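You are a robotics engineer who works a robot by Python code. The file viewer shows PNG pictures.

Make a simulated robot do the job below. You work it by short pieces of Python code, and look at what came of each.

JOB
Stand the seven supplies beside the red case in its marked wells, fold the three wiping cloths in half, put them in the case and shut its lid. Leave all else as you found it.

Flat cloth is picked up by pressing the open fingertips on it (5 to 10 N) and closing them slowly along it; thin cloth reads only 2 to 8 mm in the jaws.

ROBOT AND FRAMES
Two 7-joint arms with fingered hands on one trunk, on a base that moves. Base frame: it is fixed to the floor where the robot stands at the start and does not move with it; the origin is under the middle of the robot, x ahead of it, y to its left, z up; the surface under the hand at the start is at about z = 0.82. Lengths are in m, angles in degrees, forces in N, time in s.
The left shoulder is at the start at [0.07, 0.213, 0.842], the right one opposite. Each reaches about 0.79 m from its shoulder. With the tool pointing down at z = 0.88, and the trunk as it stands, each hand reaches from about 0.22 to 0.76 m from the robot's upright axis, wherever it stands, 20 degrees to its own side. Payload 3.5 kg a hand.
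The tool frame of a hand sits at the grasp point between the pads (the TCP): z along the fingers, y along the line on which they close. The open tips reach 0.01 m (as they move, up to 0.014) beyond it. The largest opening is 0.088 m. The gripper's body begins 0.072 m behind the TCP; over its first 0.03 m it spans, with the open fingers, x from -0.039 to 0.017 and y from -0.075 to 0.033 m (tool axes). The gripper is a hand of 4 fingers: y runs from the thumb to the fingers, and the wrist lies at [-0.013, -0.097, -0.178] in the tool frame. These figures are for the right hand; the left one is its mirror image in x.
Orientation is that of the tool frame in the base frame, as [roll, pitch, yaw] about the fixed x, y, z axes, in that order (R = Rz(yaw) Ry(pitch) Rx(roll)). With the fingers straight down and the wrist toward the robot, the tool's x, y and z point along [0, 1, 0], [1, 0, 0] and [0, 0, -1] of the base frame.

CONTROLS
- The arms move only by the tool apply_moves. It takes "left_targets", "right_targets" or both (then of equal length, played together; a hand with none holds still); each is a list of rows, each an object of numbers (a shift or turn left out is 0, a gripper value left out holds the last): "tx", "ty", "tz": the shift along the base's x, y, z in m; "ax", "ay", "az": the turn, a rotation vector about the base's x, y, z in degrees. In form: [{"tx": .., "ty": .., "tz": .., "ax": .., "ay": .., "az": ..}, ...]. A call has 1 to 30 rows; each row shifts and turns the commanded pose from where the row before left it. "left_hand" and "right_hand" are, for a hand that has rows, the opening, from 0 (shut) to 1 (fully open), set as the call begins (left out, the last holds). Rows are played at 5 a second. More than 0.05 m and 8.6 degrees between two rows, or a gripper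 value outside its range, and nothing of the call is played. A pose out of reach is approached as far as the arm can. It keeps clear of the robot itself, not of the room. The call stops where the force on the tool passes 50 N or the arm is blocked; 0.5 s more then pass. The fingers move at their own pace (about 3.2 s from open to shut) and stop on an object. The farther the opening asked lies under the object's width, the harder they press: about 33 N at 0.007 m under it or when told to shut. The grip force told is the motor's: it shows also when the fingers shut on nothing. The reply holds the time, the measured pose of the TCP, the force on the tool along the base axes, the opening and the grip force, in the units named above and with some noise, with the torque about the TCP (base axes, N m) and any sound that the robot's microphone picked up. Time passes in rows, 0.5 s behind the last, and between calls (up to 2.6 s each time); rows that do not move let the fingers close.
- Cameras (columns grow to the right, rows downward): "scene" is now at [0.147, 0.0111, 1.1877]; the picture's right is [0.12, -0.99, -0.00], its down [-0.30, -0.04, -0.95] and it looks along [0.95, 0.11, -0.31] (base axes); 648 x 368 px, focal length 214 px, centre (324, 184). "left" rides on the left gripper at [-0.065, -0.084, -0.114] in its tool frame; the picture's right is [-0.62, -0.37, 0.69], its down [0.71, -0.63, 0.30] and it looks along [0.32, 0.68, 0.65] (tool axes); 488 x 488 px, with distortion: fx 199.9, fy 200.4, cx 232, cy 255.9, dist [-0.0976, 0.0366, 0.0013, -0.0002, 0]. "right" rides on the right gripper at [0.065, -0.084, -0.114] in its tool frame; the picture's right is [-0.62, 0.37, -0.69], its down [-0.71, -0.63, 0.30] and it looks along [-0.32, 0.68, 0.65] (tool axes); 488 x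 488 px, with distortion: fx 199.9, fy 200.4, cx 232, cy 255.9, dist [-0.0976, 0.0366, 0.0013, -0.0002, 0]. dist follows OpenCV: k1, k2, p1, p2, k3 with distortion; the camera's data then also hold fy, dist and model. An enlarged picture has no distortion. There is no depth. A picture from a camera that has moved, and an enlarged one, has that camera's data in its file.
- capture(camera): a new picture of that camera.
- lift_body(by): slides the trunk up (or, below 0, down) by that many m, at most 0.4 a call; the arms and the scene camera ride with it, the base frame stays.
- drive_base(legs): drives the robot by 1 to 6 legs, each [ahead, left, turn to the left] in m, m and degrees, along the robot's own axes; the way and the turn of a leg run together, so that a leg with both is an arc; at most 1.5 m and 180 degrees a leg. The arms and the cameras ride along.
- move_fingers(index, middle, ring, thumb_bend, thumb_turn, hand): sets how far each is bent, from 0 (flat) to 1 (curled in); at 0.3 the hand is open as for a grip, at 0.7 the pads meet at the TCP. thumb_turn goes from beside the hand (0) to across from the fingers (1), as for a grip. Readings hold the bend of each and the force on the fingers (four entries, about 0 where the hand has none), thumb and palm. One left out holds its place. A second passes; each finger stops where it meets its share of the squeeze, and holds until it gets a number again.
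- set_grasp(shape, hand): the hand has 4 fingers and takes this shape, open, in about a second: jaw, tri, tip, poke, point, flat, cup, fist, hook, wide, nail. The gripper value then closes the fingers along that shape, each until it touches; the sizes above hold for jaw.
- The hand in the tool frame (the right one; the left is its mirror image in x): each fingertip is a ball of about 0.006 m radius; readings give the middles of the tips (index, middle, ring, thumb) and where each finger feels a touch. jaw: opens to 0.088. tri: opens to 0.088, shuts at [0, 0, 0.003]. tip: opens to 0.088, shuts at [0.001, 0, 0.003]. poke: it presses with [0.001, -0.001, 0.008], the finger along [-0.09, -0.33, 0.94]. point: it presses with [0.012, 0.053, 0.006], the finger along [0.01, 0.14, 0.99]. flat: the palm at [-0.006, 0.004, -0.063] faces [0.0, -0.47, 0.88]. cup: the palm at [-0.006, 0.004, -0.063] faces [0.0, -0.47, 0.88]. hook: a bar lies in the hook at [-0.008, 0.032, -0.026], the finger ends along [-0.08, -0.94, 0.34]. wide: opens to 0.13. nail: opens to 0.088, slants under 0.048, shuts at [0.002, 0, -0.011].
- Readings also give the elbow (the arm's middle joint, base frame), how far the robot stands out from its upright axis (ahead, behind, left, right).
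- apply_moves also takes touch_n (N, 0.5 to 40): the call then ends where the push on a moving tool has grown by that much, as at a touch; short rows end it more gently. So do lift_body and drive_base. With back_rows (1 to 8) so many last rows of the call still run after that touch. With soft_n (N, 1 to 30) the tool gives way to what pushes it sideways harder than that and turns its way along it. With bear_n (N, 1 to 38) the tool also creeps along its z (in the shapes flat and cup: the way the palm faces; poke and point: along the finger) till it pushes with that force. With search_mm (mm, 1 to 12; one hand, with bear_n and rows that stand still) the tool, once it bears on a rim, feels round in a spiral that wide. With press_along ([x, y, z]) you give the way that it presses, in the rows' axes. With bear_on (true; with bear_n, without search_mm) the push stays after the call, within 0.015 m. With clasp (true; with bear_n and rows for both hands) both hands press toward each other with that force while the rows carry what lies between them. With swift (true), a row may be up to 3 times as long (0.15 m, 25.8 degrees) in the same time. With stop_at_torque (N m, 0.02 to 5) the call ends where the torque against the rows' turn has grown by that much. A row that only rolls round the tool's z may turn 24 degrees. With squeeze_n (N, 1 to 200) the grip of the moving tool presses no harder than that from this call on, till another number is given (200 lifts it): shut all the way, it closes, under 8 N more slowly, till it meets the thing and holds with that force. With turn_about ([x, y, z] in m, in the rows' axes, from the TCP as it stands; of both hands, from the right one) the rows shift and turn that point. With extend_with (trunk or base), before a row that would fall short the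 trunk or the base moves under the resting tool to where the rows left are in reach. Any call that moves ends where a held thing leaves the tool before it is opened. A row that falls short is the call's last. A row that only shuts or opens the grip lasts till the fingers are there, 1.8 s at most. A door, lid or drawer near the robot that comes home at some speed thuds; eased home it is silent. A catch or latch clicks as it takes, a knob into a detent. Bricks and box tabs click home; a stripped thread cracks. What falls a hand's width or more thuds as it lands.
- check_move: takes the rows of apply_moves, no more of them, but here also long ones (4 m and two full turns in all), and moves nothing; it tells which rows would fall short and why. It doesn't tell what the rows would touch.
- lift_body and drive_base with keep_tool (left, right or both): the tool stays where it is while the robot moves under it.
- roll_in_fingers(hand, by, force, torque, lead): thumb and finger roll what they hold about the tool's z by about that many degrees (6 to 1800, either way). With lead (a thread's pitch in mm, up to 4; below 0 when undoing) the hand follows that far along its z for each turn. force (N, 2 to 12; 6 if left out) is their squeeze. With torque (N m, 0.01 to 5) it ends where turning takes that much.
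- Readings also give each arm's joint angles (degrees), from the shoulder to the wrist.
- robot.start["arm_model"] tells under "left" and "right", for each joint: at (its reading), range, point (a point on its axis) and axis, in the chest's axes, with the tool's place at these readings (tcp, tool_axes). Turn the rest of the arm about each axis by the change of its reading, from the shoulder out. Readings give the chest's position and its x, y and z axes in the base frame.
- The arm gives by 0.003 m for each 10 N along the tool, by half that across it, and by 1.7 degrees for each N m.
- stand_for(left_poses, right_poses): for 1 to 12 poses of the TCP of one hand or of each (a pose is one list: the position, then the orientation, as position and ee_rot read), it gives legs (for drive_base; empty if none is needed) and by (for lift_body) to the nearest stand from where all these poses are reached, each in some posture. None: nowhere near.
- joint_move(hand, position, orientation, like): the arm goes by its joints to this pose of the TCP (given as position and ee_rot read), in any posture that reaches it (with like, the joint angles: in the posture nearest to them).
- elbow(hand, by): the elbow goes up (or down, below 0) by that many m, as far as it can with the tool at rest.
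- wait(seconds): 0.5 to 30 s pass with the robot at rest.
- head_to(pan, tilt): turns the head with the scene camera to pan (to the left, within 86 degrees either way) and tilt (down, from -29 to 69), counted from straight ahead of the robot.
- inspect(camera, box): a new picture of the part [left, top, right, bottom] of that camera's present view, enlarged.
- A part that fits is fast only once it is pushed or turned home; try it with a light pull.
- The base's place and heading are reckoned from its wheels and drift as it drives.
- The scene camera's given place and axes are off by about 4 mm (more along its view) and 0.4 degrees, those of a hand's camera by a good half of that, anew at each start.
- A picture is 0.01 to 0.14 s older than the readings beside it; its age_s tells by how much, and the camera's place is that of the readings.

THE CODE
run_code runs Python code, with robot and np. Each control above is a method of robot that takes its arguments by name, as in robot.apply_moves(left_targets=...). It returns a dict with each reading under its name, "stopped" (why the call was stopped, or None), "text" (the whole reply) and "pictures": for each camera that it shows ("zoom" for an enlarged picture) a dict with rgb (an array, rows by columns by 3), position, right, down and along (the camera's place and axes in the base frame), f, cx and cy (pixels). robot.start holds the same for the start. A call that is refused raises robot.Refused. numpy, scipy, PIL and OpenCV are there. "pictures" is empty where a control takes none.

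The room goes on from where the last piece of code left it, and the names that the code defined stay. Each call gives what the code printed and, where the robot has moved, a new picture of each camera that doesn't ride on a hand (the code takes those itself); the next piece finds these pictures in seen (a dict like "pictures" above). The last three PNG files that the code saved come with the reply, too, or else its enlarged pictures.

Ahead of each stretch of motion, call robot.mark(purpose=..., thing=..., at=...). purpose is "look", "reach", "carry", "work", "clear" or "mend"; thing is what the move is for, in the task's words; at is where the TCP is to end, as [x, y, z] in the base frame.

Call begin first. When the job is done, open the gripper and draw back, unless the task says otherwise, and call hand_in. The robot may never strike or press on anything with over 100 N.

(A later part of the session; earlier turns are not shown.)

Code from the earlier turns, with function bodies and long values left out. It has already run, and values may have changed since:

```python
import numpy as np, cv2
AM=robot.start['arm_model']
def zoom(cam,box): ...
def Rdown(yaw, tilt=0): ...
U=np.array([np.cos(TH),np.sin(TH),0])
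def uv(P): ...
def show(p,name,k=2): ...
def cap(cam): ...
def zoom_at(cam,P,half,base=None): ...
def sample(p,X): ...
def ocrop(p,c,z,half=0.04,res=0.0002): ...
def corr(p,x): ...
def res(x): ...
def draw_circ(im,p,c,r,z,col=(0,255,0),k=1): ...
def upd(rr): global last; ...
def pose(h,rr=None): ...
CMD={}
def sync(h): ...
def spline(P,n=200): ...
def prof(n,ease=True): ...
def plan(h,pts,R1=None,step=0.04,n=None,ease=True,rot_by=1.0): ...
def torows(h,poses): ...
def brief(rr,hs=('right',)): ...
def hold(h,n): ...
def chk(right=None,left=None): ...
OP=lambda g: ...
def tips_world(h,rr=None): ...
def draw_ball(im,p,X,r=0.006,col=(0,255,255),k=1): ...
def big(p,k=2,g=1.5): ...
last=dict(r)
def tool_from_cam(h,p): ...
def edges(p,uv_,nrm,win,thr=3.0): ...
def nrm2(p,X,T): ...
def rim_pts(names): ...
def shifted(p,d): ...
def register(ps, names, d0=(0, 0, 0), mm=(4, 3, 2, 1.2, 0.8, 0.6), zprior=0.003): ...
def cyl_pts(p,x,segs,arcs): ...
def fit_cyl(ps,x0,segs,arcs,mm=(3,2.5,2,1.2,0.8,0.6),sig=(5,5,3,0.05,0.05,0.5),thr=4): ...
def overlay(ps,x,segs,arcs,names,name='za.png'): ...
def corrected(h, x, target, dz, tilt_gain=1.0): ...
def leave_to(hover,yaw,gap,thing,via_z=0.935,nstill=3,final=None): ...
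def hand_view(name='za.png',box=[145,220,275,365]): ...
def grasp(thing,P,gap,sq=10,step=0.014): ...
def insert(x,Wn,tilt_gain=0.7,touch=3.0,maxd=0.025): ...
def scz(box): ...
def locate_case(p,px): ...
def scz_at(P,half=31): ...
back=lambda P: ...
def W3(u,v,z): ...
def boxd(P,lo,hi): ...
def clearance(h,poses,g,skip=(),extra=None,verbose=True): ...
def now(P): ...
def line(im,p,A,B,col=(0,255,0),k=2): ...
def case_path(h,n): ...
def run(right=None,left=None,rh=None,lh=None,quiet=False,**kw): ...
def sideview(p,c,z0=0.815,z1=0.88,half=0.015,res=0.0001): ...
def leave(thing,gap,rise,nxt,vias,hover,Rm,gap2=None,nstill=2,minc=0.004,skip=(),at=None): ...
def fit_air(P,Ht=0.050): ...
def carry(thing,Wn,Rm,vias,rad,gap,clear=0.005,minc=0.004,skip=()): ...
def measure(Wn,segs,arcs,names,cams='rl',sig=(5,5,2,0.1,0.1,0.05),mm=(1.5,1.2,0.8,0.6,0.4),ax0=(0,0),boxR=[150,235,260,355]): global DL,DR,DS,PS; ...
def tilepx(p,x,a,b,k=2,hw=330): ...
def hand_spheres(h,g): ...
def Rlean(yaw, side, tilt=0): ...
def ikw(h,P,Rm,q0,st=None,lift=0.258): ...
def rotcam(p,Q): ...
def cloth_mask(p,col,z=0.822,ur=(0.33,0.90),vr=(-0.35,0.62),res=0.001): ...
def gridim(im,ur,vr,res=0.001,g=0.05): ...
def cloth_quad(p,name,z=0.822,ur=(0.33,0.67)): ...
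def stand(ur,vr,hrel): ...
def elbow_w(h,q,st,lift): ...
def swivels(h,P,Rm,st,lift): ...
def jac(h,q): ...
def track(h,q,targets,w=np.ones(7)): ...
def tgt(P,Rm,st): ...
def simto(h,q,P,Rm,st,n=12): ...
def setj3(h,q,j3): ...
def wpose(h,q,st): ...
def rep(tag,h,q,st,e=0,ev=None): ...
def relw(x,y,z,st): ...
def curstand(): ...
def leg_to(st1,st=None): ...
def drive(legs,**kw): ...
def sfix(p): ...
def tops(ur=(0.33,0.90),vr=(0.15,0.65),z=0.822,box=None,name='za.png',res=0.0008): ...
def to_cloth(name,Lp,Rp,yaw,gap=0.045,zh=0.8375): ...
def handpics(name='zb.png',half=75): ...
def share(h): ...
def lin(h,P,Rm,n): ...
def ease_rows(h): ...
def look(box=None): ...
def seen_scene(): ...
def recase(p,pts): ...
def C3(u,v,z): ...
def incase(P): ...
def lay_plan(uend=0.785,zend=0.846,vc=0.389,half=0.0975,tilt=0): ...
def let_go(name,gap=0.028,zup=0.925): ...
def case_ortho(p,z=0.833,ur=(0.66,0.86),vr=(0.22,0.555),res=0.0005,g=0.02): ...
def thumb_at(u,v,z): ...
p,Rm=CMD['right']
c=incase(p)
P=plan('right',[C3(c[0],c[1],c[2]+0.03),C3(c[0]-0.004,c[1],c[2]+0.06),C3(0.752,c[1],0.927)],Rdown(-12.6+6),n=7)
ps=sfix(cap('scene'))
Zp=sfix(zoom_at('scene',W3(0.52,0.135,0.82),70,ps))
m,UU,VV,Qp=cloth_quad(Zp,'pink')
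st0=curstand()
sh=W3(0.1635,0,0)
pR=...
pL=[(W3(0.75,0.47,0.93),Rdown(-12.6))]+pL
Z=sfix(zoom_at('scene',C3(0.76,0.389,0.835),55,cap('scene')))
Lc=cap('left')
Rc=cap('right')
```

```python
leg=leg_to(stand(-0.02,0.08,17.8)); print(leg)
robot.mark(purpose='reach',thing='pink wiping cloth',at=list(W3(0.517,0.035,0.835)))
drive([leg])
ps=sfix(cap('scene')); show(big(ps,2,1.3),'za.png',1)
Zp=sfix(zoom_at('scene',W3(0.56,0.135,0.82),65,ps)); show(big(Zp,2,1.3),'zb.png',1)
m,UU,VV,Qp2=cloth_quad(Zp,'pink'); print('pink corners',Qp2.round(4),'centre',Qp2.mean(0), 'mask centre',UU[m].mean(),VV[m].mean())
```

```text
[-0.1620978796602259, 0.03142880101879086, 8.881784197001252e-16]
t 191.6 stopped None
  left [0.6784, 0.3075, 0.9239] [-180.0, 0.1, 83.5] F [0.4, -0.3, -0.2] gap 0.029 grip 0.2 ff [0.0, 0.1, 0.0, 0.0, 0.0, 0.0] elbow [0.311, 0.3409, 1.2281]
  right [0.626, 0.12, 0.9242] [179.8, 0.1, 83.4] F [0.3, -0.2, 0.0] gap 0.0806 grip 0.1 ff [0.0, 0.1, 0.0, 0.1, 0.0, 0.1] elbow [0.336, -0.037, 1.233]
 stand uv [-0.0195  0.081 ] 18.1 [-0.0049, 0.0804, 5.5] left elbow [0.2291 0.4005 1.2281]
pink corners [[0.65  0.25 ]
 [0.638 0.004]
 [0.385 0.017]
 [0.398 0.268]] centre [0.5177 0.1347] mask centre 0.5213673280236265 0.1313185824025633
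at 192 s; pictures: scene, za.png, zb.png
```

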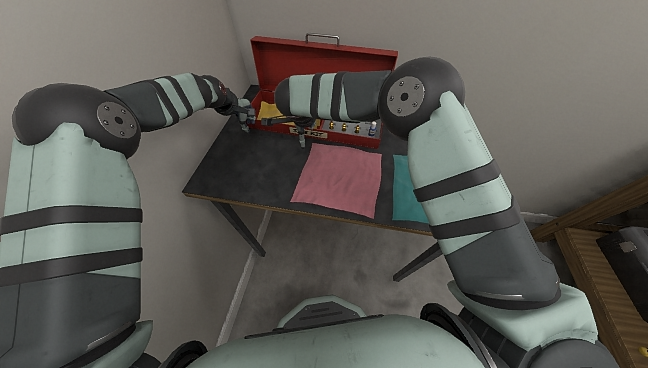

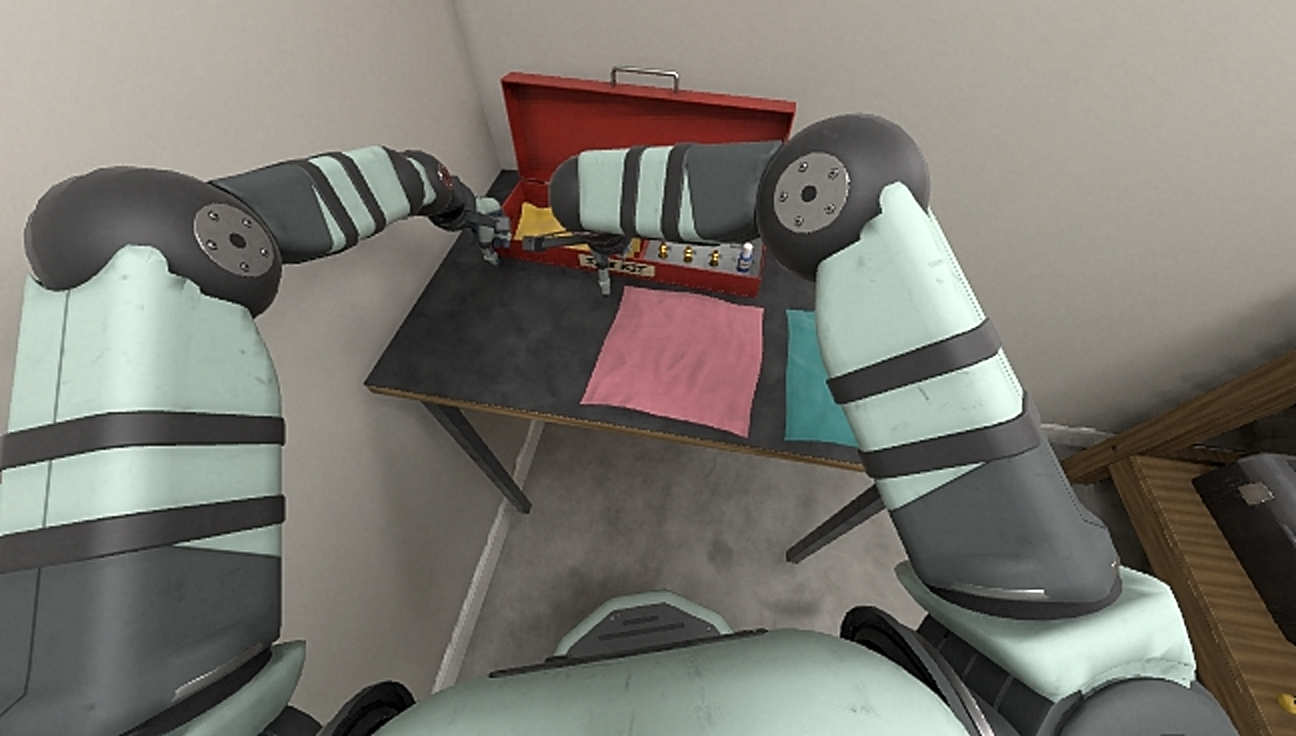

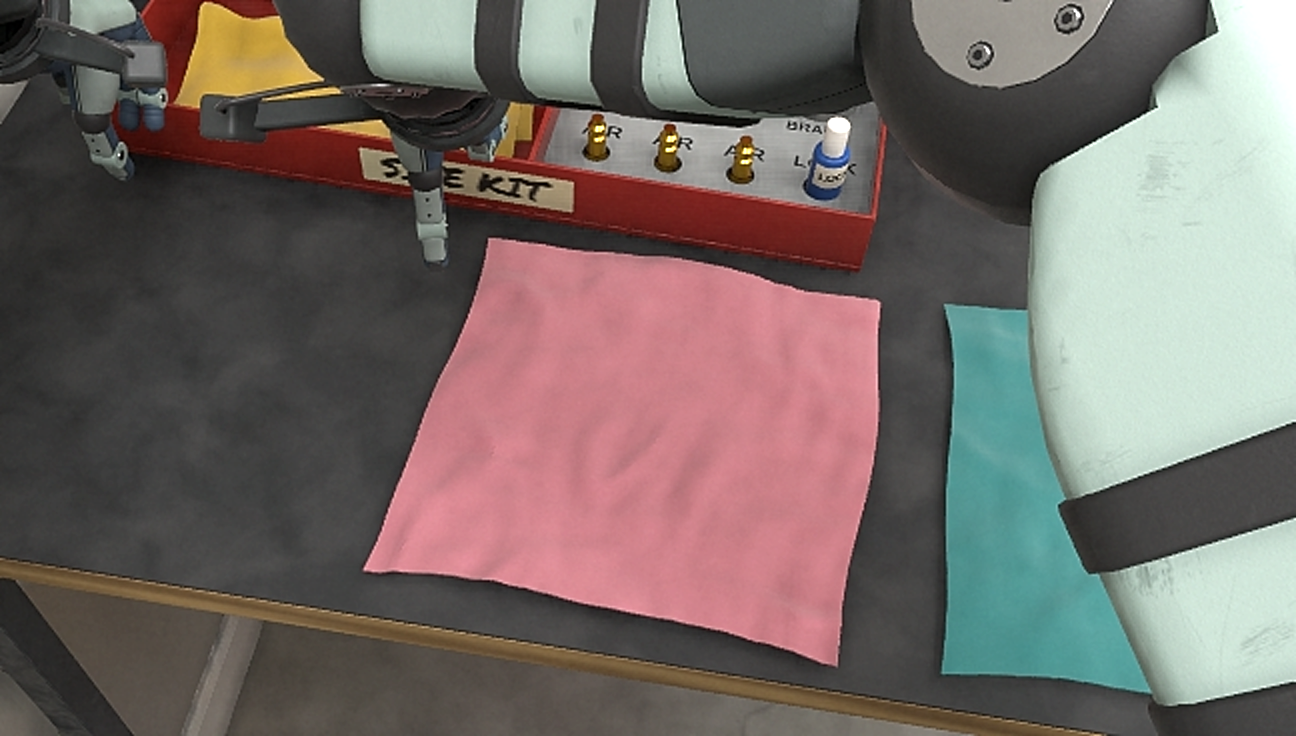

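```python
def pinch_pts(m,UU,VV,Q,half=0.0975,bias=-0.004):
    c=Q.mean(0); a=((Q[0]-Q[3])+(Q[1]-Q[2]))/2; b=((Q[0]-Q[1])+(Q[3]-Q[2]))/2
    ang=(np.arctan2(a[1],a[0])+np.arctan2(-b[0],b[1]))/2; e1=np.array([np.cos(ang),np.sin(ang)]); e2=np.array([-e1[1],e1[0]])
    X=np.stack([UU[m],VV[m]],1)-c; s=X@e1; t=X@e2
    mid=np.abs(s)<0.03; tl,tr=np.percentile(t[mid],99.8),np.percentile(t[mid],0.2); t0=(tl+tr)/2
    print('angle',np.degrees(ang).round(1),'side edges at the midline',tl.round(3),tr.round(3))
    out=[]
    for sg in (1,-1):
        k=np.abs(t-(t0+sg*half))<0.012; s1,s0=np.percentile(s[k],99.7),np.percentile(s[k],0.3); print('  ends',s0.round(3),s1.round(3))
        out.append(c+e1*((s0+s1)/2+bias)+e2*(t0+sg*half))
    return out[0],out[1],np.degrees(ang)
Lp,Rp,ang=pinch_pts(m,UU,VV,Qp2); print(Lp,Rp,ang)

def to_cloth2(name,Lp,Rp,yaw,gap=0.082,zh=0.8375,tl=0.8,tr=0.3,go=True):
    RL=Rdown(-12.6+yaw,tl); RR=Rdown(-12.6+yaw,tr); Lp=W3(*Lp,zh); Rp=W3(*Rp,zh)
    def pts(h,P):
        p0=CMD[h][0]; mid=p0*0.35+P*0.65; mid[2]=0.905
        return [mid,np.r_[P[:2],0.862],P]
    ptsL,ptsR=pts('left',Lp),pts('right',Rp)
    n=max(len(plan('left',ptsL,RL,step=0.035)),len(plan('right',ptsR,RR,step=0.035)),12)
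    pL=plan('left',ptsL,RL,n=n,rot_by=0.8); pR=plan('right',ptsR,RR,n=n,rot_by=0.8)
    c=min(clearance('left',pL,gap,skip=('table',)),clearance('right',pR,gap,skip=('table',)))
    q,e,ev=simto('left',np.array(last['left_joint angles']),Lp,RL,curstand()); print('n',n,'elbow v max',ev,'z path',[round(x[0][2],3) for x in pL])
    t=robot.check_move(right_targets=torows('right',pR),left_targets=torows('left',pL))['text']
    if 'every row is in reach' not in t or c<0.008 or ev>0.51 or not go: print(t); return None
    robot.mark(purpose='reach',thing=name+' wiping cloth',at=list(Rp-[0,0,0.005]))
    return run(right=pR,left=pL,rh=OP(gap),lh=OP(gap))
to_cloth2('pink',Lp,Rp,ang,go=False)
```

```text
angle -3.2 side edges at the midline 0.124 -0.133
  ends -0.122 0.127
  ends -0.124 0.126
[0.5215 0.2276] [0.5091 0.033 ] -3.196206546227942
left clearance mm (row): {}
right clearance mm (row): {}
n 12 elbow v max 0.3958411438075859 z path [np.float64(0.924), np.float64(0.923), np.float64(0.922), np.float64(0.919), np.float64(0.914), np.float64(0.908), np.float64(0.901), np.float64(0.892), np.float64(0.878), np.float64(0.859), np.float64(0.844), np.float64(0.838)]
every row is in reach
left fingertips at the last pose, as now bent (base frame): [[0.575, 0.096, 0.835], [0.579, 0.109, 0.835], [0.557, 0.13, 0.885], [0.538, 0.114, 0.836]]
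right fingertips at the last pose, as now bent (base frame): [[0.55, -0.084, 0.836], [0.546, -0.098, 0.836], [0.492, -0.097, 0.885], [0.458, -0.066, 0.836]]
at 192 s; pictures: scene
```

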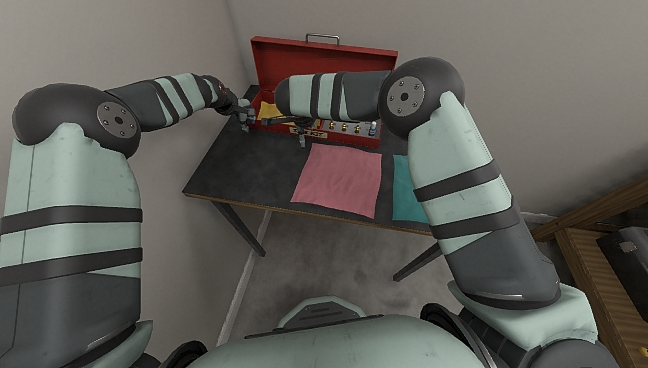

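```python
rr=to_cloth2('pink',Lp,Rp,ang)
ps3=tops(ur=(0.35,0.70),vr=(-0.04,0.32),box=None)
handpics()
```

```text
left clearance mm (row): {}
right clearance mm (row): {}
n 12 elbow v max 0.3958411438075859 z path [np.float64(0.924), np.float64(0.923), np.float64(0.922), np.float64(0.919), np.float64(0.914), np.float64(0.908), np.float64(0.901), np.float64(0.892), np.float64(0.878), np.float64(0.859), np.float64(0.844), np.float64(0.838)]
t 195.2 stopped None
  right [0.5042, -0.0783, 0.8384] [179.6, -0.2, 74.1] F [0.0, -0.1, 0.3] gap 0.0835 grip 0.2 ff [0.0, 0.0, 0.1, 0.1, 0.0, 0.0] elbow [0.3319, -0.1919, 1.25]
  left [0.558, 0.1075, 0.8385] [179.1, 0.0, 74.2] F [0.1, 0.1, -0.2] gap 0.0814 grip 0.1 ff [0.0, 0.0, 0.0, 0.0, 0.0, 0.2] elbow [0.3039, 0.254, 1.2401]
  > left joints allow a turn about the tool's z of: [100.0, -30.0]
  > right joints allow a turn about the tool's z of: [180.0, -230.0]
at 195 s; pictures: scene, za.png, zb.png
```

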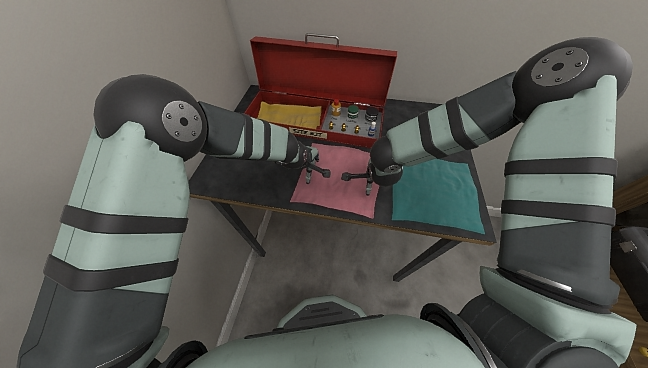

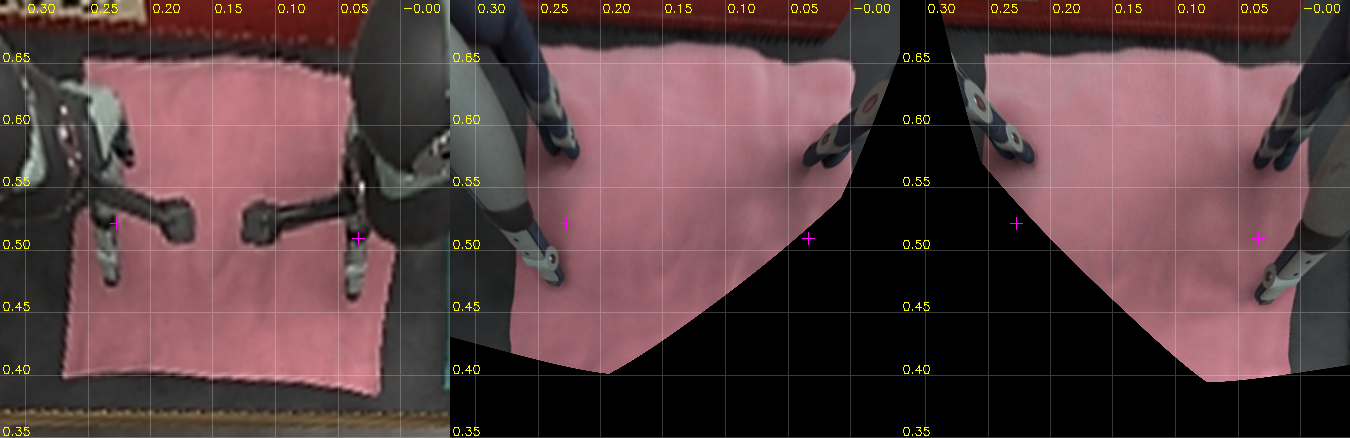

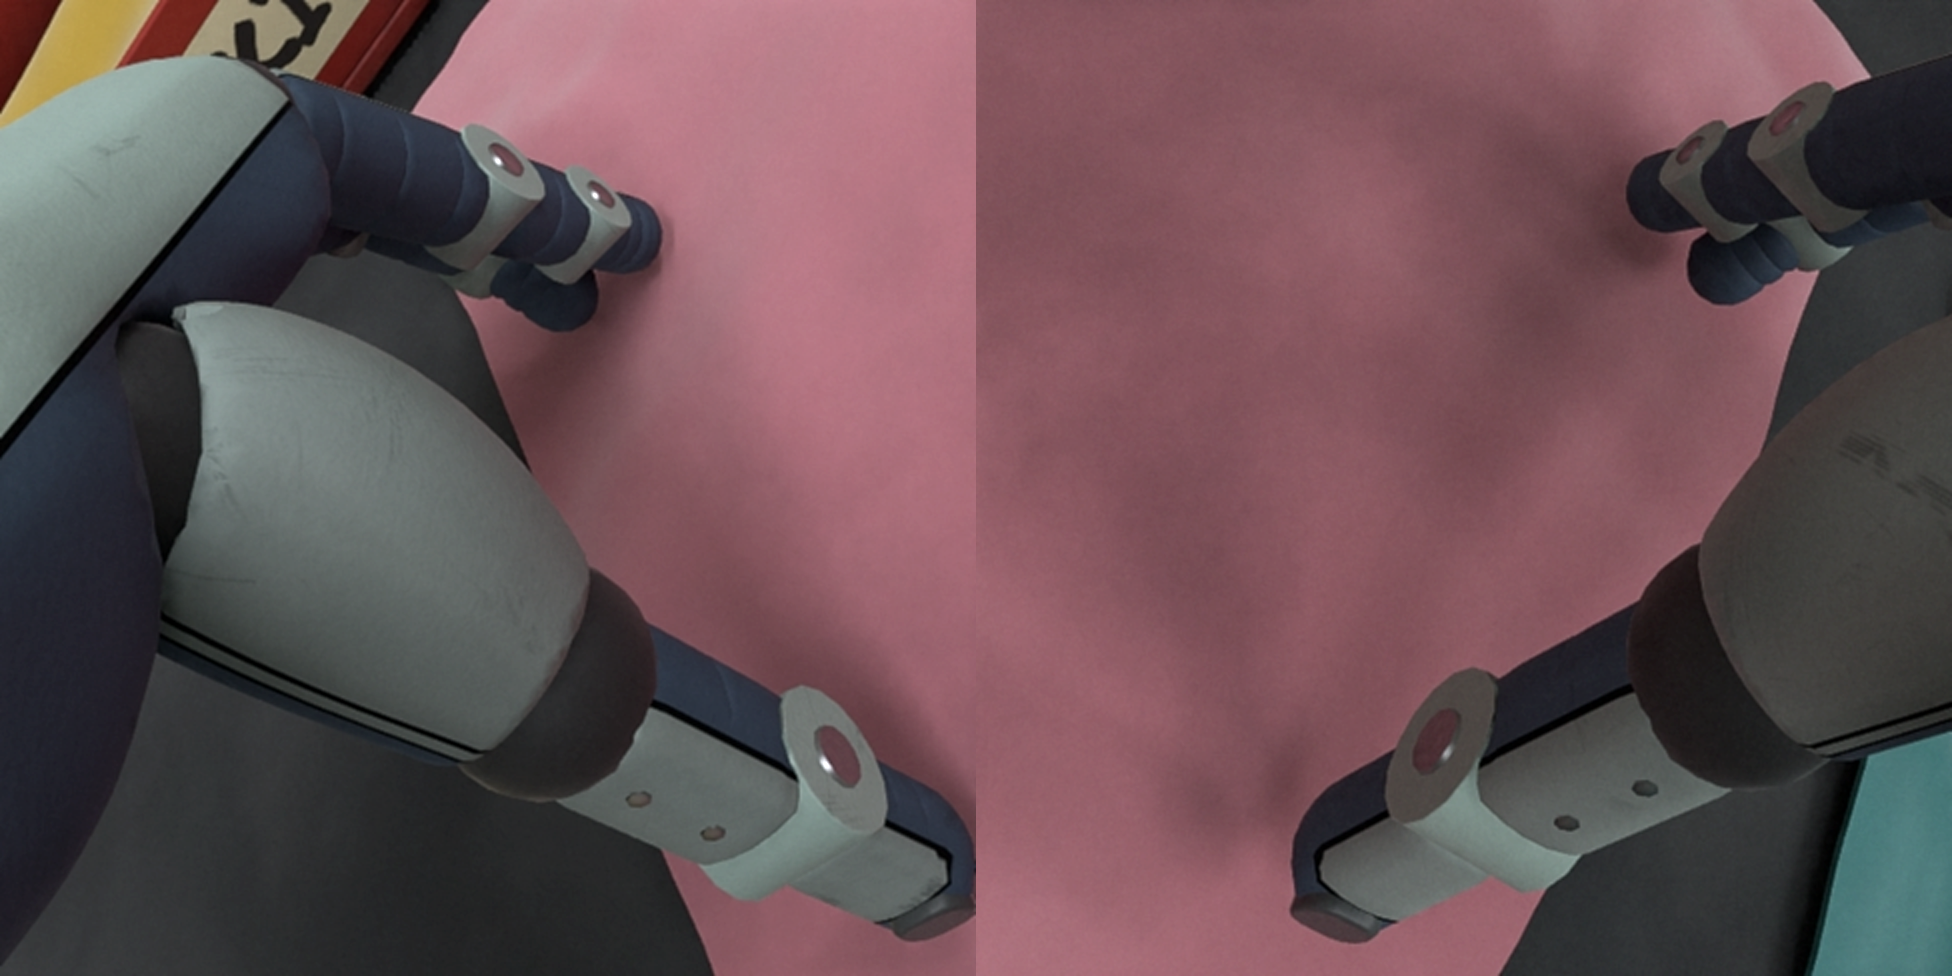

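```python
robot.mark(purpose='work',thing='pink wiping cloth',at=list(CMD['right'][0]-[0,0,0.008]))
rows={h:[(CMD[h][0]+0.005*U,CMD[h][1])]*7 for h in ('left','right')}
rr=run(right=rows['right'],left=rows['left'],bear_n=10)
print('share',share('left'),share('right'),uv(pose('left')[0]),uv(pose('right')[0]))
print(rr['text'][:1500])
```

```text
t 197.1 stopped None
  right [0.5087, -0.0801, 0.8303] [179.0, -0.1, 74.0] F [-3.1, -1.3, 10.0] gap 0.0842 grip 2.1 ff [0.1, 0.1, 0.0, 0.0, 0.0, 0.1] elbow [0.3379, -0.189, 1.2408]
  left [0.5626, 0.1068, 0.835] [178.6, -0.1, 74.3] F [-4.2, 1.0, 11.5] gap 0.0801 grip 0.1 ff [0.0, 0.0, 0.1, 0.0, 0.0, 0.1] elbow [0.308, 0.2519, 1.232]
  > left joints allow a turn about the tool's z of: [100.0, -30.0]
  > right joints allow a turn about the tool's z of: [90.0, -240.0]
share 19.6 9.9 [0.5258 0.227  0.835 ] [0.5139 0.0328 0.8303]
time: 197.1
left_position: [0.5626, 0.1068, 0.835]
left_ee_rot: [178.6, -0.1, 74.3]
left_wrist_force: [-4.2, 1.0, 11.5]
left_mean force: [-2.22, 0.56, 9.23]
left_ft_torque: [0.02, -0.24, 0.0]
left_finger_gap: 0.0801
left_grasp_force: 0.1
left_shape: tri
left_bend: [0.33, 0.33, 0.95, 0.34, 0.98]
left_finger forces: [0.0, 0.0, 0.1, 0.0, 0.0, 0.1]
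left_fingertips: [[-0.006, 0.0445, 0.0038], [0.0067, 0.0457, 0.0032], [0.0204, -0.0057, -0.0478], [-0.0001, -0.0478, 0.0015]]
left_joint angles: [122.4, -11.6, 27.3, 89.4, 15.5, 5.9, -6.5]
left_elbow: [0.308, 0.2519, 1.232]
right_position: [0.5087, -0.0801, 0.8303]
right_ee_rot: [179.0, -0.1, 74.0]
right_wrist_force: [-3.1, -1.3, 10.0]
right_mean force: [-1.14, -0.84, 7.78]
right_ft_torque: [-0.08, -0.08, -0.07]
right_finger_gap: 0.0842
right_grasp_force: 2.1
right_shape: tri
right_bend: [0.32, 0.33, 0.95, 0.31, 0.97]
right_finger forces: [0.1, 0.1, 0.0, 0.0, 0.0, 0.1]
right_fingertips: [[0.0076, 0.0467, 0.0026], [-0.0072, 0.0465, 0.0032], [-0.0208, -0.0065, -0.0463], [0.0001, -0.0487, 0.0022]]
right_joint angles: [124.9, 20.6, 32.5, 118.8, 50.1, 25.4, 19.1]
right_elbow: [0.3379, -0.189, 1.2408]
left joints allow a turn about the tool's z of: [100.0, -30.0]
right joints allow a turn about the tool's z of: [90.0, -240.0]
trunk travel left (down, up): [-0.662, 0.178]
robot x, y, heading: [-0.0049, 0.0804, 5.5]
stands out: [0.63, 0.26, 0.28, 0.37]
chest position: [-0.0036, 0.0823, 1.0999]
chest axes: [[0.9958, 0.0912, 0.0003], [-0.0912, 0
at 197 s; pictures: scene
```

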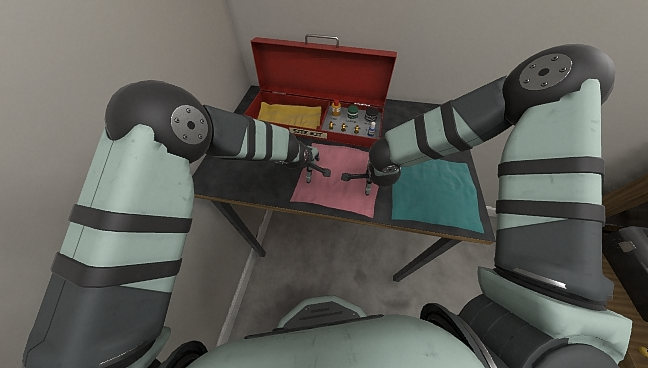

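```python
rr=run(right=hold('right',15),left=hold('left',15),rh=0,lh=0,bear_n=10,squeeze_n=10)
print('share',share('left'),share('right'),uv(pose('left')[0]),uv(pose('right')[0]))
ps3=tops(ur=(0.35,0.70),vr=(-0.04,0.32),box=None)
Zs=sfix(zoom_at('scene',W3(0.52,0.13,0.83),45,ps3[0])); show(big(Zs,2,1.3),'zc.png',1)
show(np.hstack([big(ps3[1],2,1.3),big(ps3[2],2,1.3)]),'zb.png',1)
```

```text
t 202.6 stopped None
  right [0.5109, -0.0791, 0.8302] [178.9, -0.3, 74.1] F [3.3, 0.0, 9.4] gap 0.0117 grip 11.0 ff [0.0, 0.0, 0.0, 0.1, 0.0, 0.0] elbow [0.3379, -0.1903, 1.2411]
  left [0.5615, 0.1067, 0.835] [179.3, 0.1, 74.2] F [-5.5, 1.4, 9.7] gap 0.0122 grip 10.4 ff [0.1, 0.1, 0.0, 0.1, 0.0, 0.0] elbow [0.3069, 0.2517, 1.233]
  > left joints allow a turn about the tool's z of: [100.0, -30.0]
  > right joints allow a turn about the tool's z of: [90.0, -240.0]
share -20.5 0.3 [0.5247 0.2266 0.835 ] [0.5159 0.0343 0.8302]
at 203 s; pictures: scene, za.png, zc.png, zb.png
```

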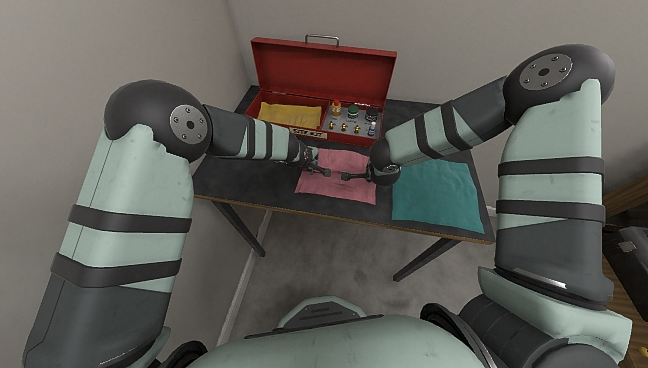

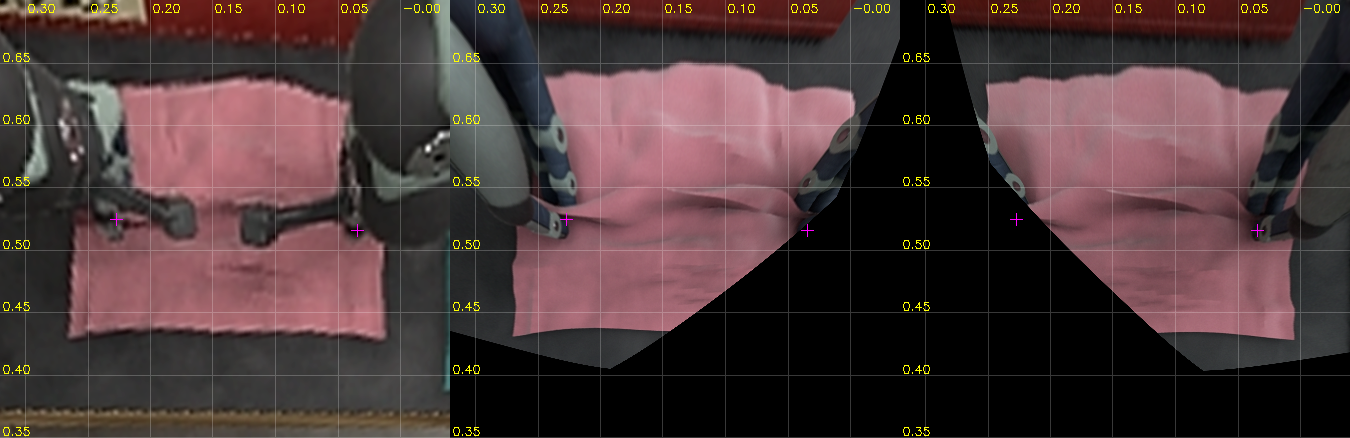

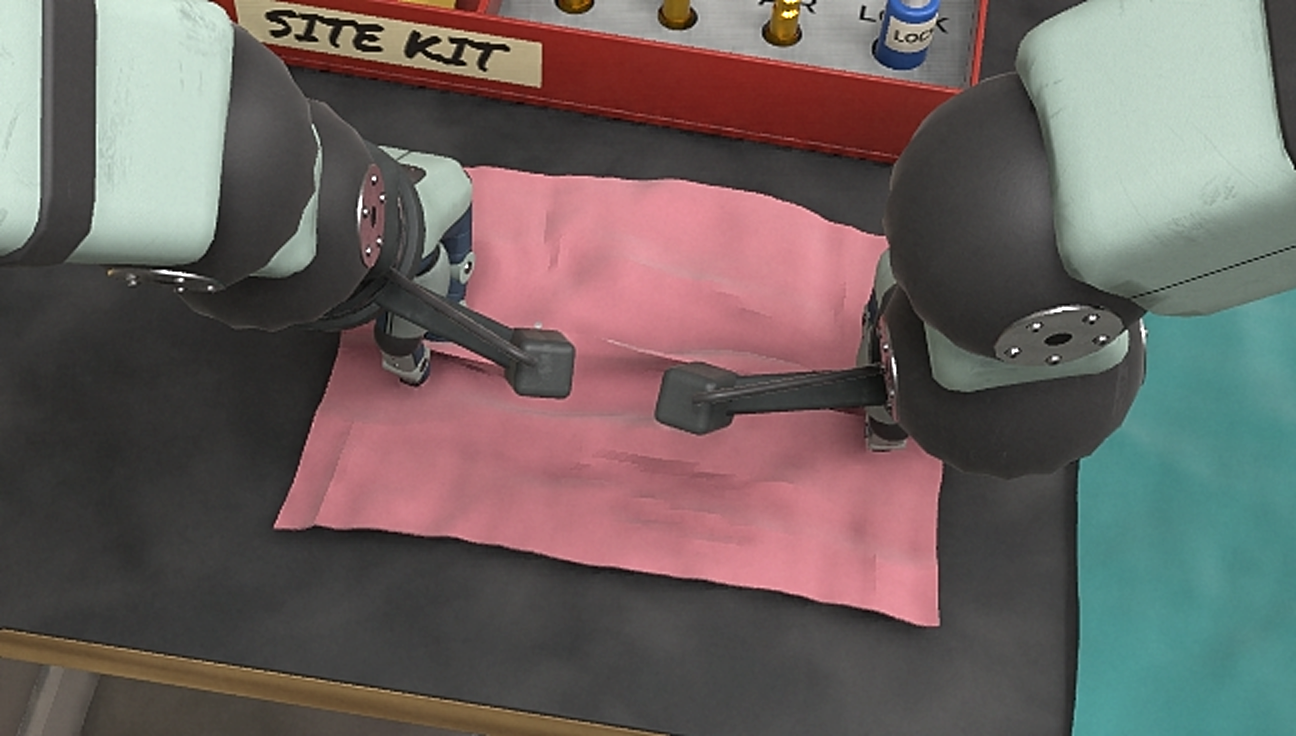

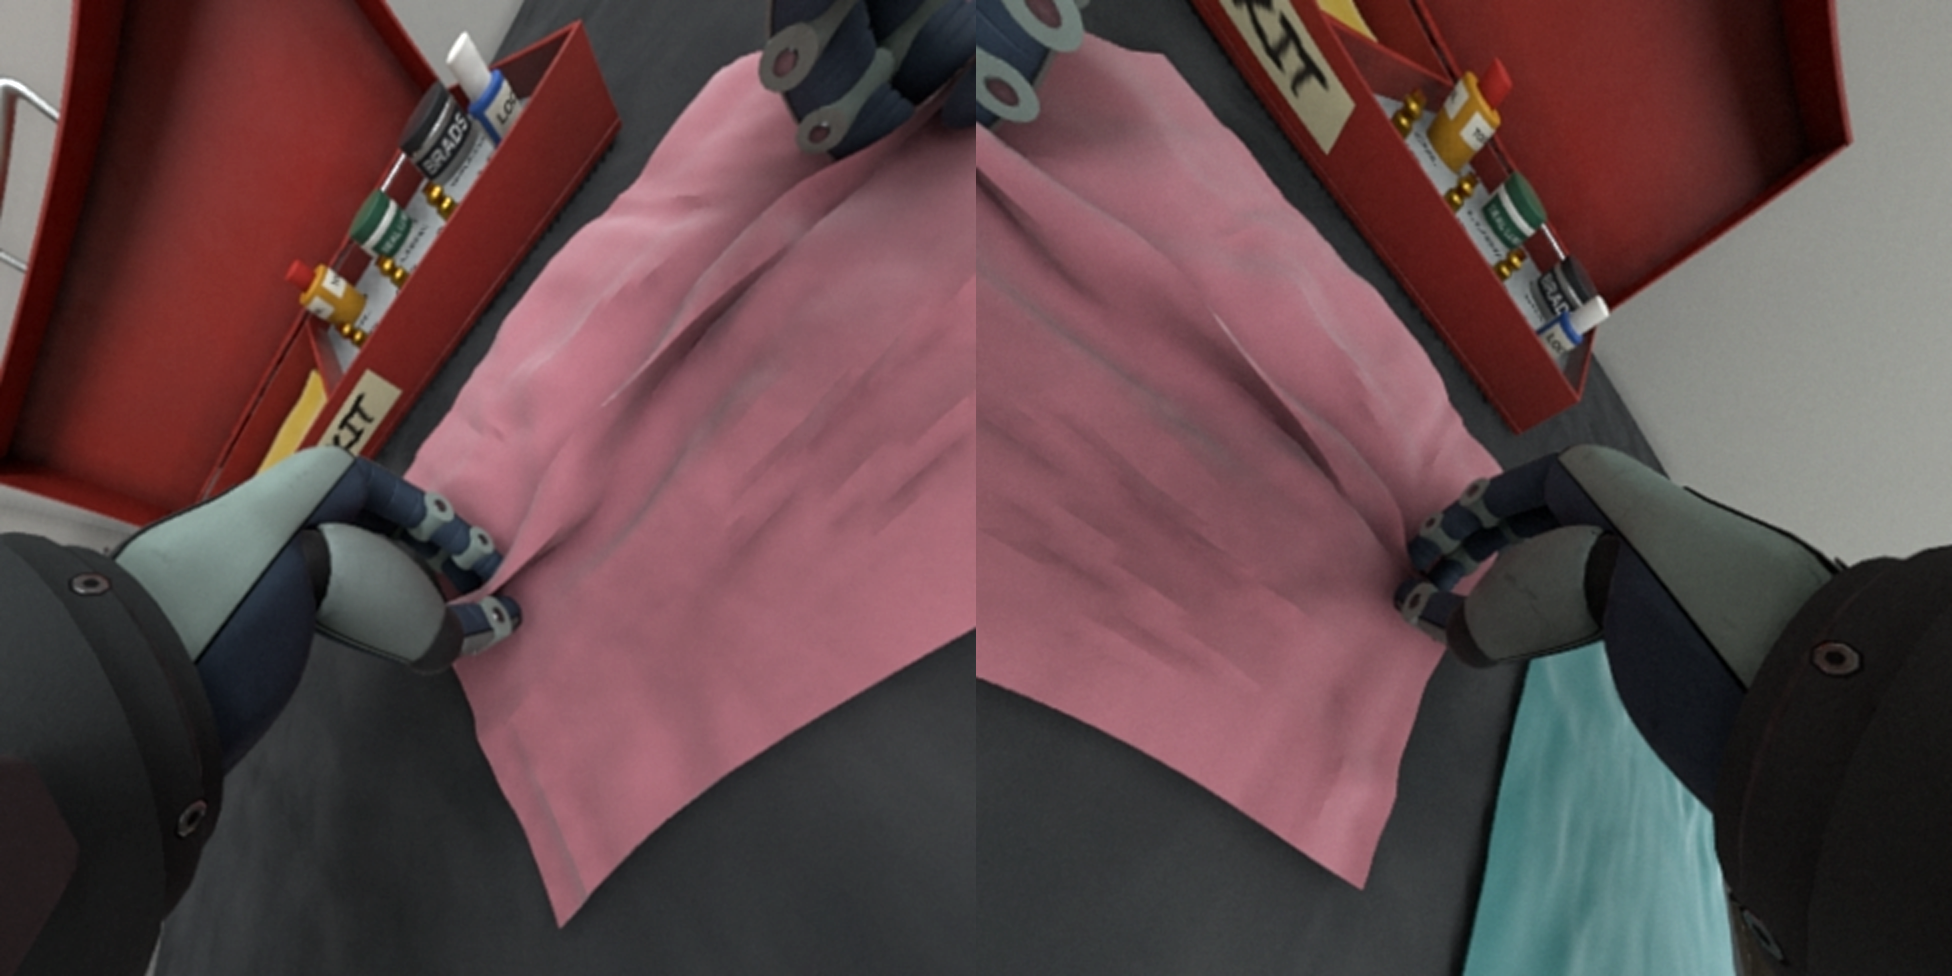

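```python
a=zoom('left',[195,240,305,350]); b=zoom('right',[160,225,270,335])
show(np.hstack([big(a,2,1.5),big(b,2,1.5)]),'za.png',1)
a=zoom('left',[360,0,488,128]); b=zoom('right',[0,0,128,128])
show(np.hstack([big(a,2,1.5),big(b,2,1.5)]),'zb.png',1)
for k in ('left_fingertips','right_fingertips','left_bend','right_bend'): print(k,last[k])
print([l for l in last['text'].split('\n') if 'touch' in l or 'sound' in l])
```

```text
left_fingertips [[-0.0067, 0.0011, 0.0023], [0.0062, 0.0086, 0.0011], [0.0208, -0.004, -0.0546], [0.0002, -0.0147, 0.0022]]
right_fingertips [[0.0064, 0.0102, 0.0026], [-0.0081, 0.0093, 0.0029], [-0.0205, -0.004, -0.0548], [0.001, -0.0059, 0.0005]]
left_bend [0.72, 0.69, 1.0, 0.61, 1.0]
right_bend [0.67, 0.68, 1.0, 0.65, 1.0]
[]
at 203 s; pictures: za.png, zb.png
```

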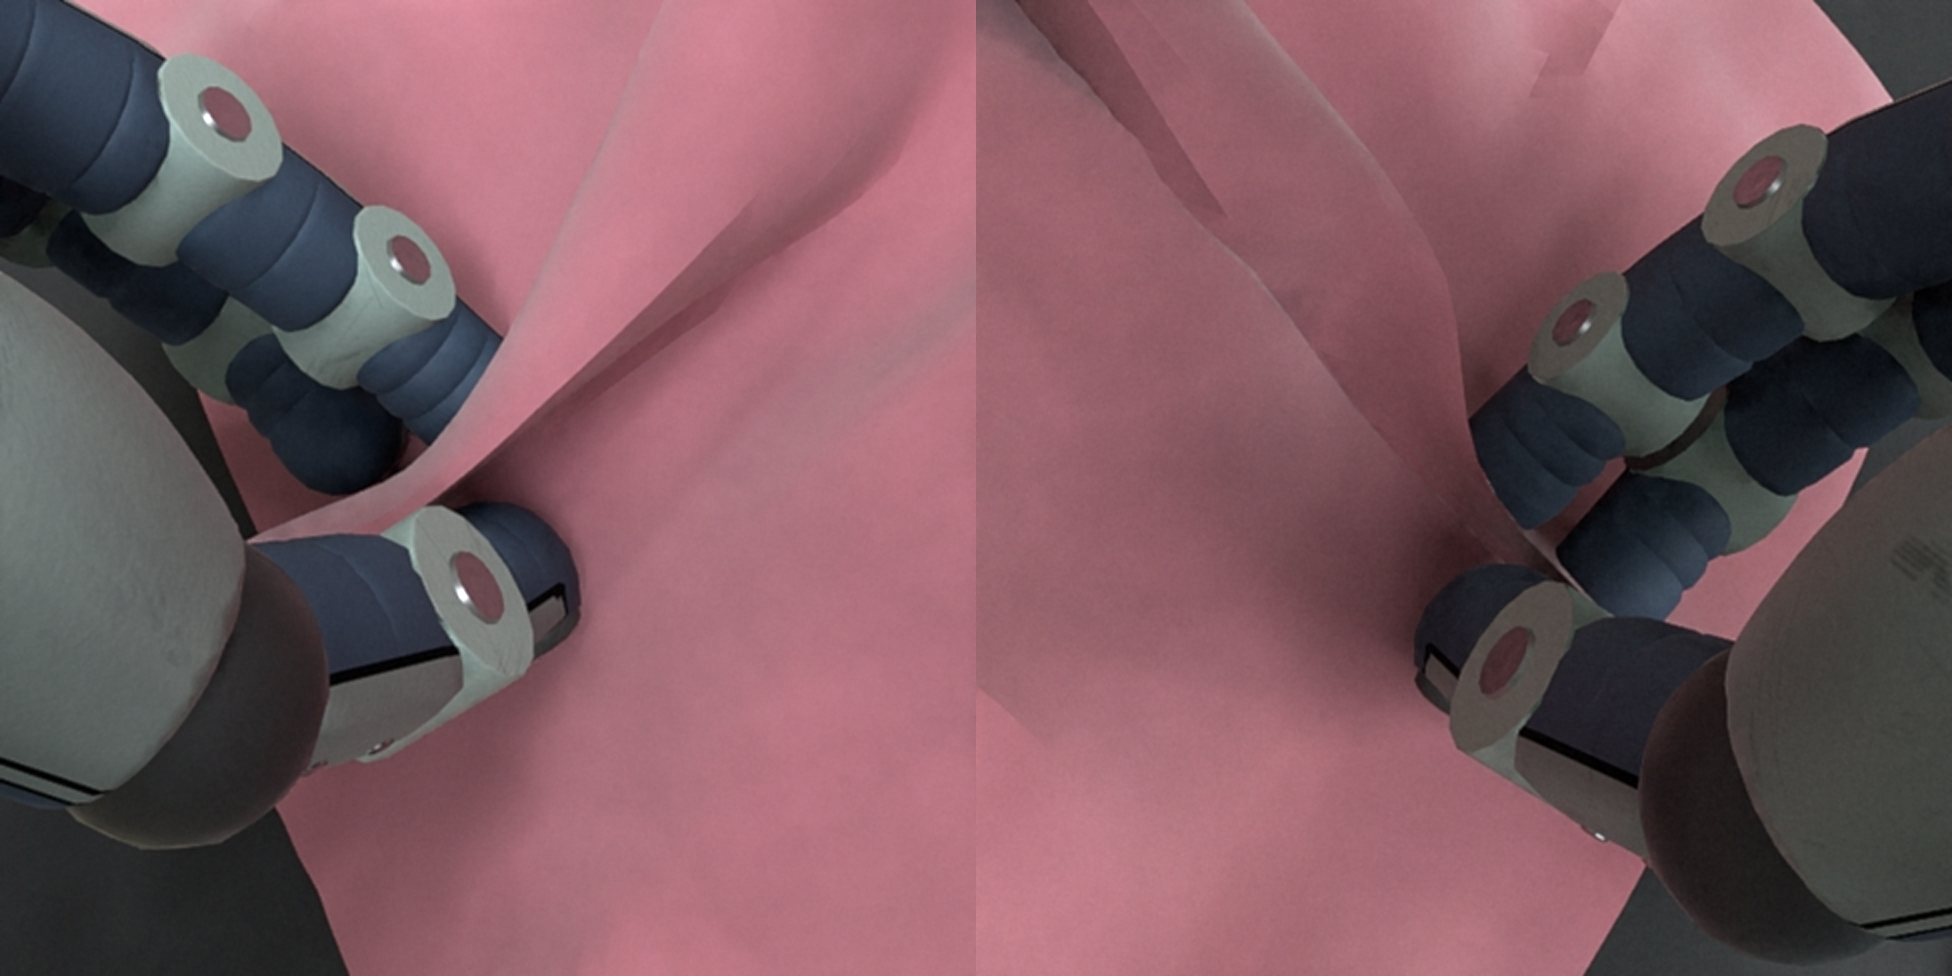

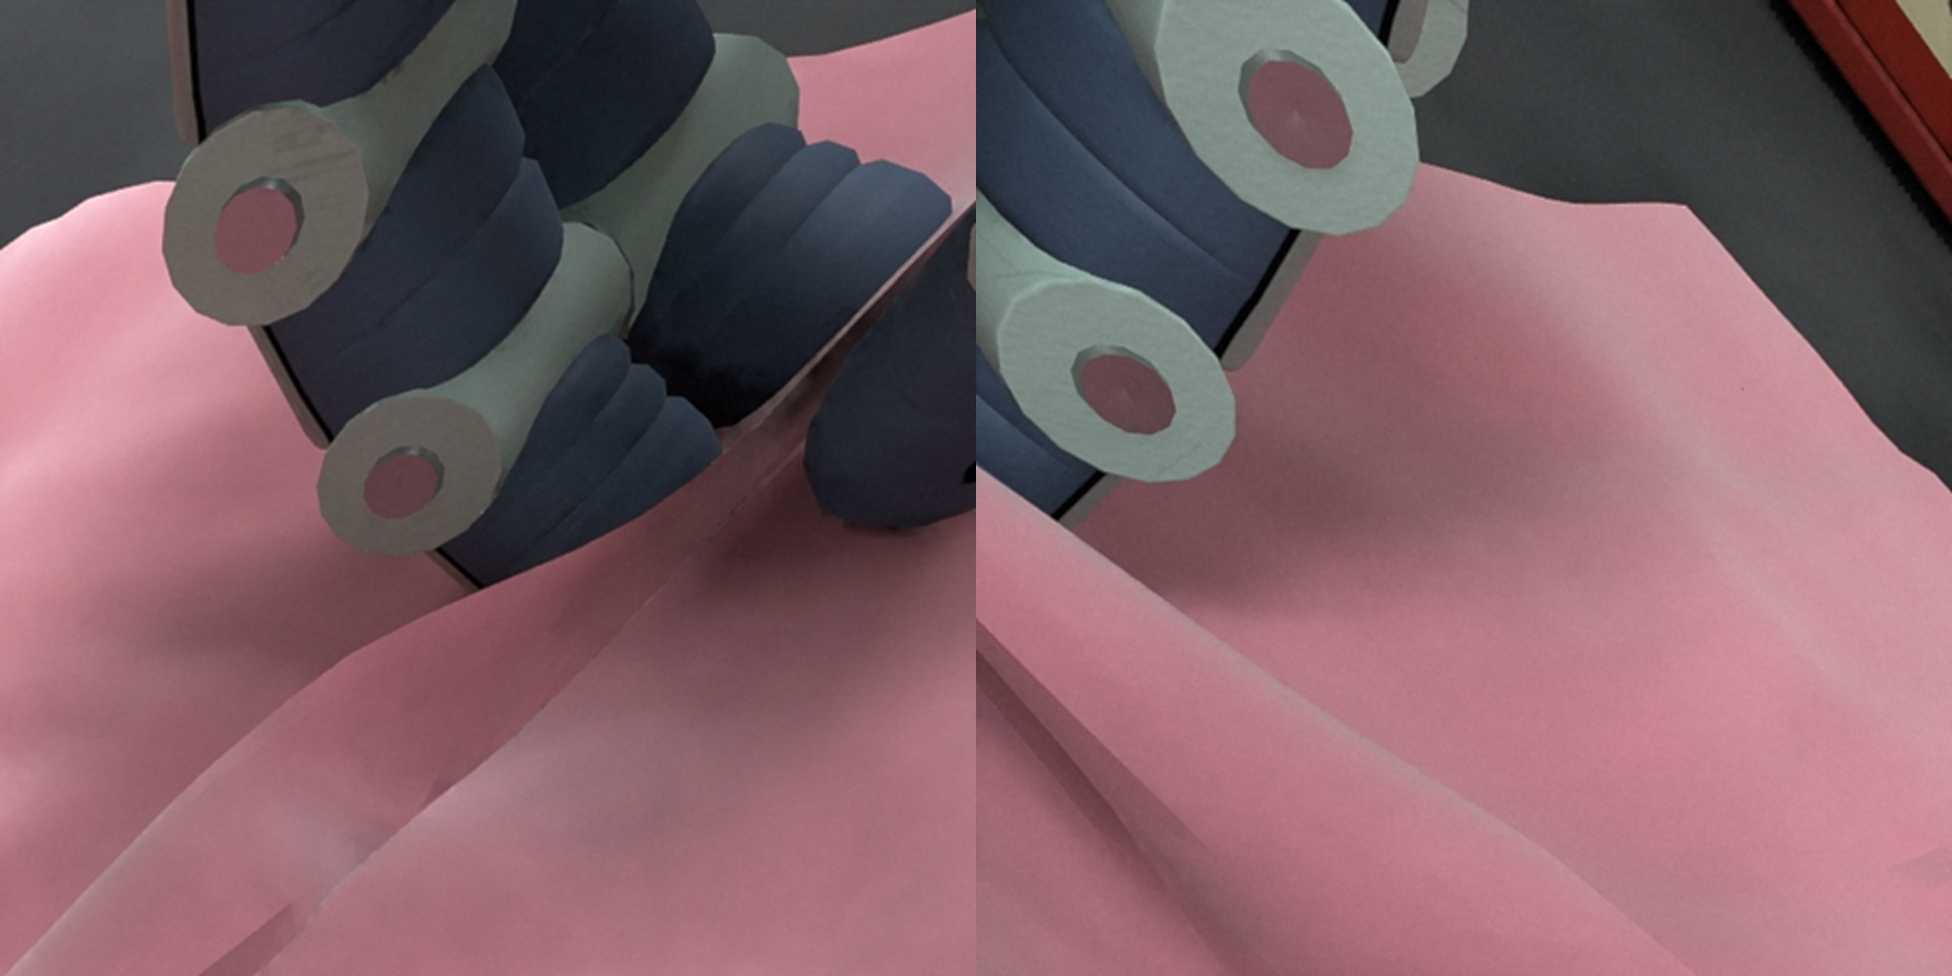

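```python
robot.mark(purpose='work',thing='pink wiping cloth',at=list(CMD['right'][0]*[1,1,0]+[0,0,0.935]))
def ease2(h):
    p,Rm=CMD[h]; return [(p+[0,0,z],Rm) for z in (0.002,0.004,0.005,0.006,0.006,0.007,0.012,0.02,0.03,0.04)]
rr=run(right=ease2('right'),left=ease2('left'))
sync('left'); sync('right')
Zs,Lc,Rc=look(box=None) if False else (None,None,None)
ps=cap('scene'); Zs=sfix(zoom_at('scene',W3(0.52,0.13,0.84),45,sfix(ps))); show(big(Zs,2,1.3),'za.png',1)
Lc=cap('left'); Rc=cap('right'); show(np.hstack([big(Lc,2,1.3),big(Rc,2,1.3)]),'zb.png',1)
```

```text
WARNING right off by 6.0 mm
WARNING left off by 5.0 mm
t 205.2 stopped None
  right [0.5088, -0.0797, 0.8646] [179.6, -0.2, 74.1] F [0.2, 0.2, 0.0] gap 0.0068 grip 10.0 ff [0.0, 0.0, 0.0, 0.0, 0.1, 0.0] elbow [0.3189, -0.1971, 1.267]
  left [0.5627, 0.1069, 0.8702] [179.1, 0.0, 74.3] F [-0.2, -0.4, -0.5] gap 0.0013 grip 10.4 ff [0.0, 0.1, 0.0, 0.0, 0.0, 0.0] elbow [0.2939, 0.257, 1.2581]
  > left joints allow a turn about the tool's z of: [100.0, -20.0]
  > right joints allow a turn about the tool's z of: [80.0, -230.0]
at 205 s; pictures: scene, za.png, zb.png
```

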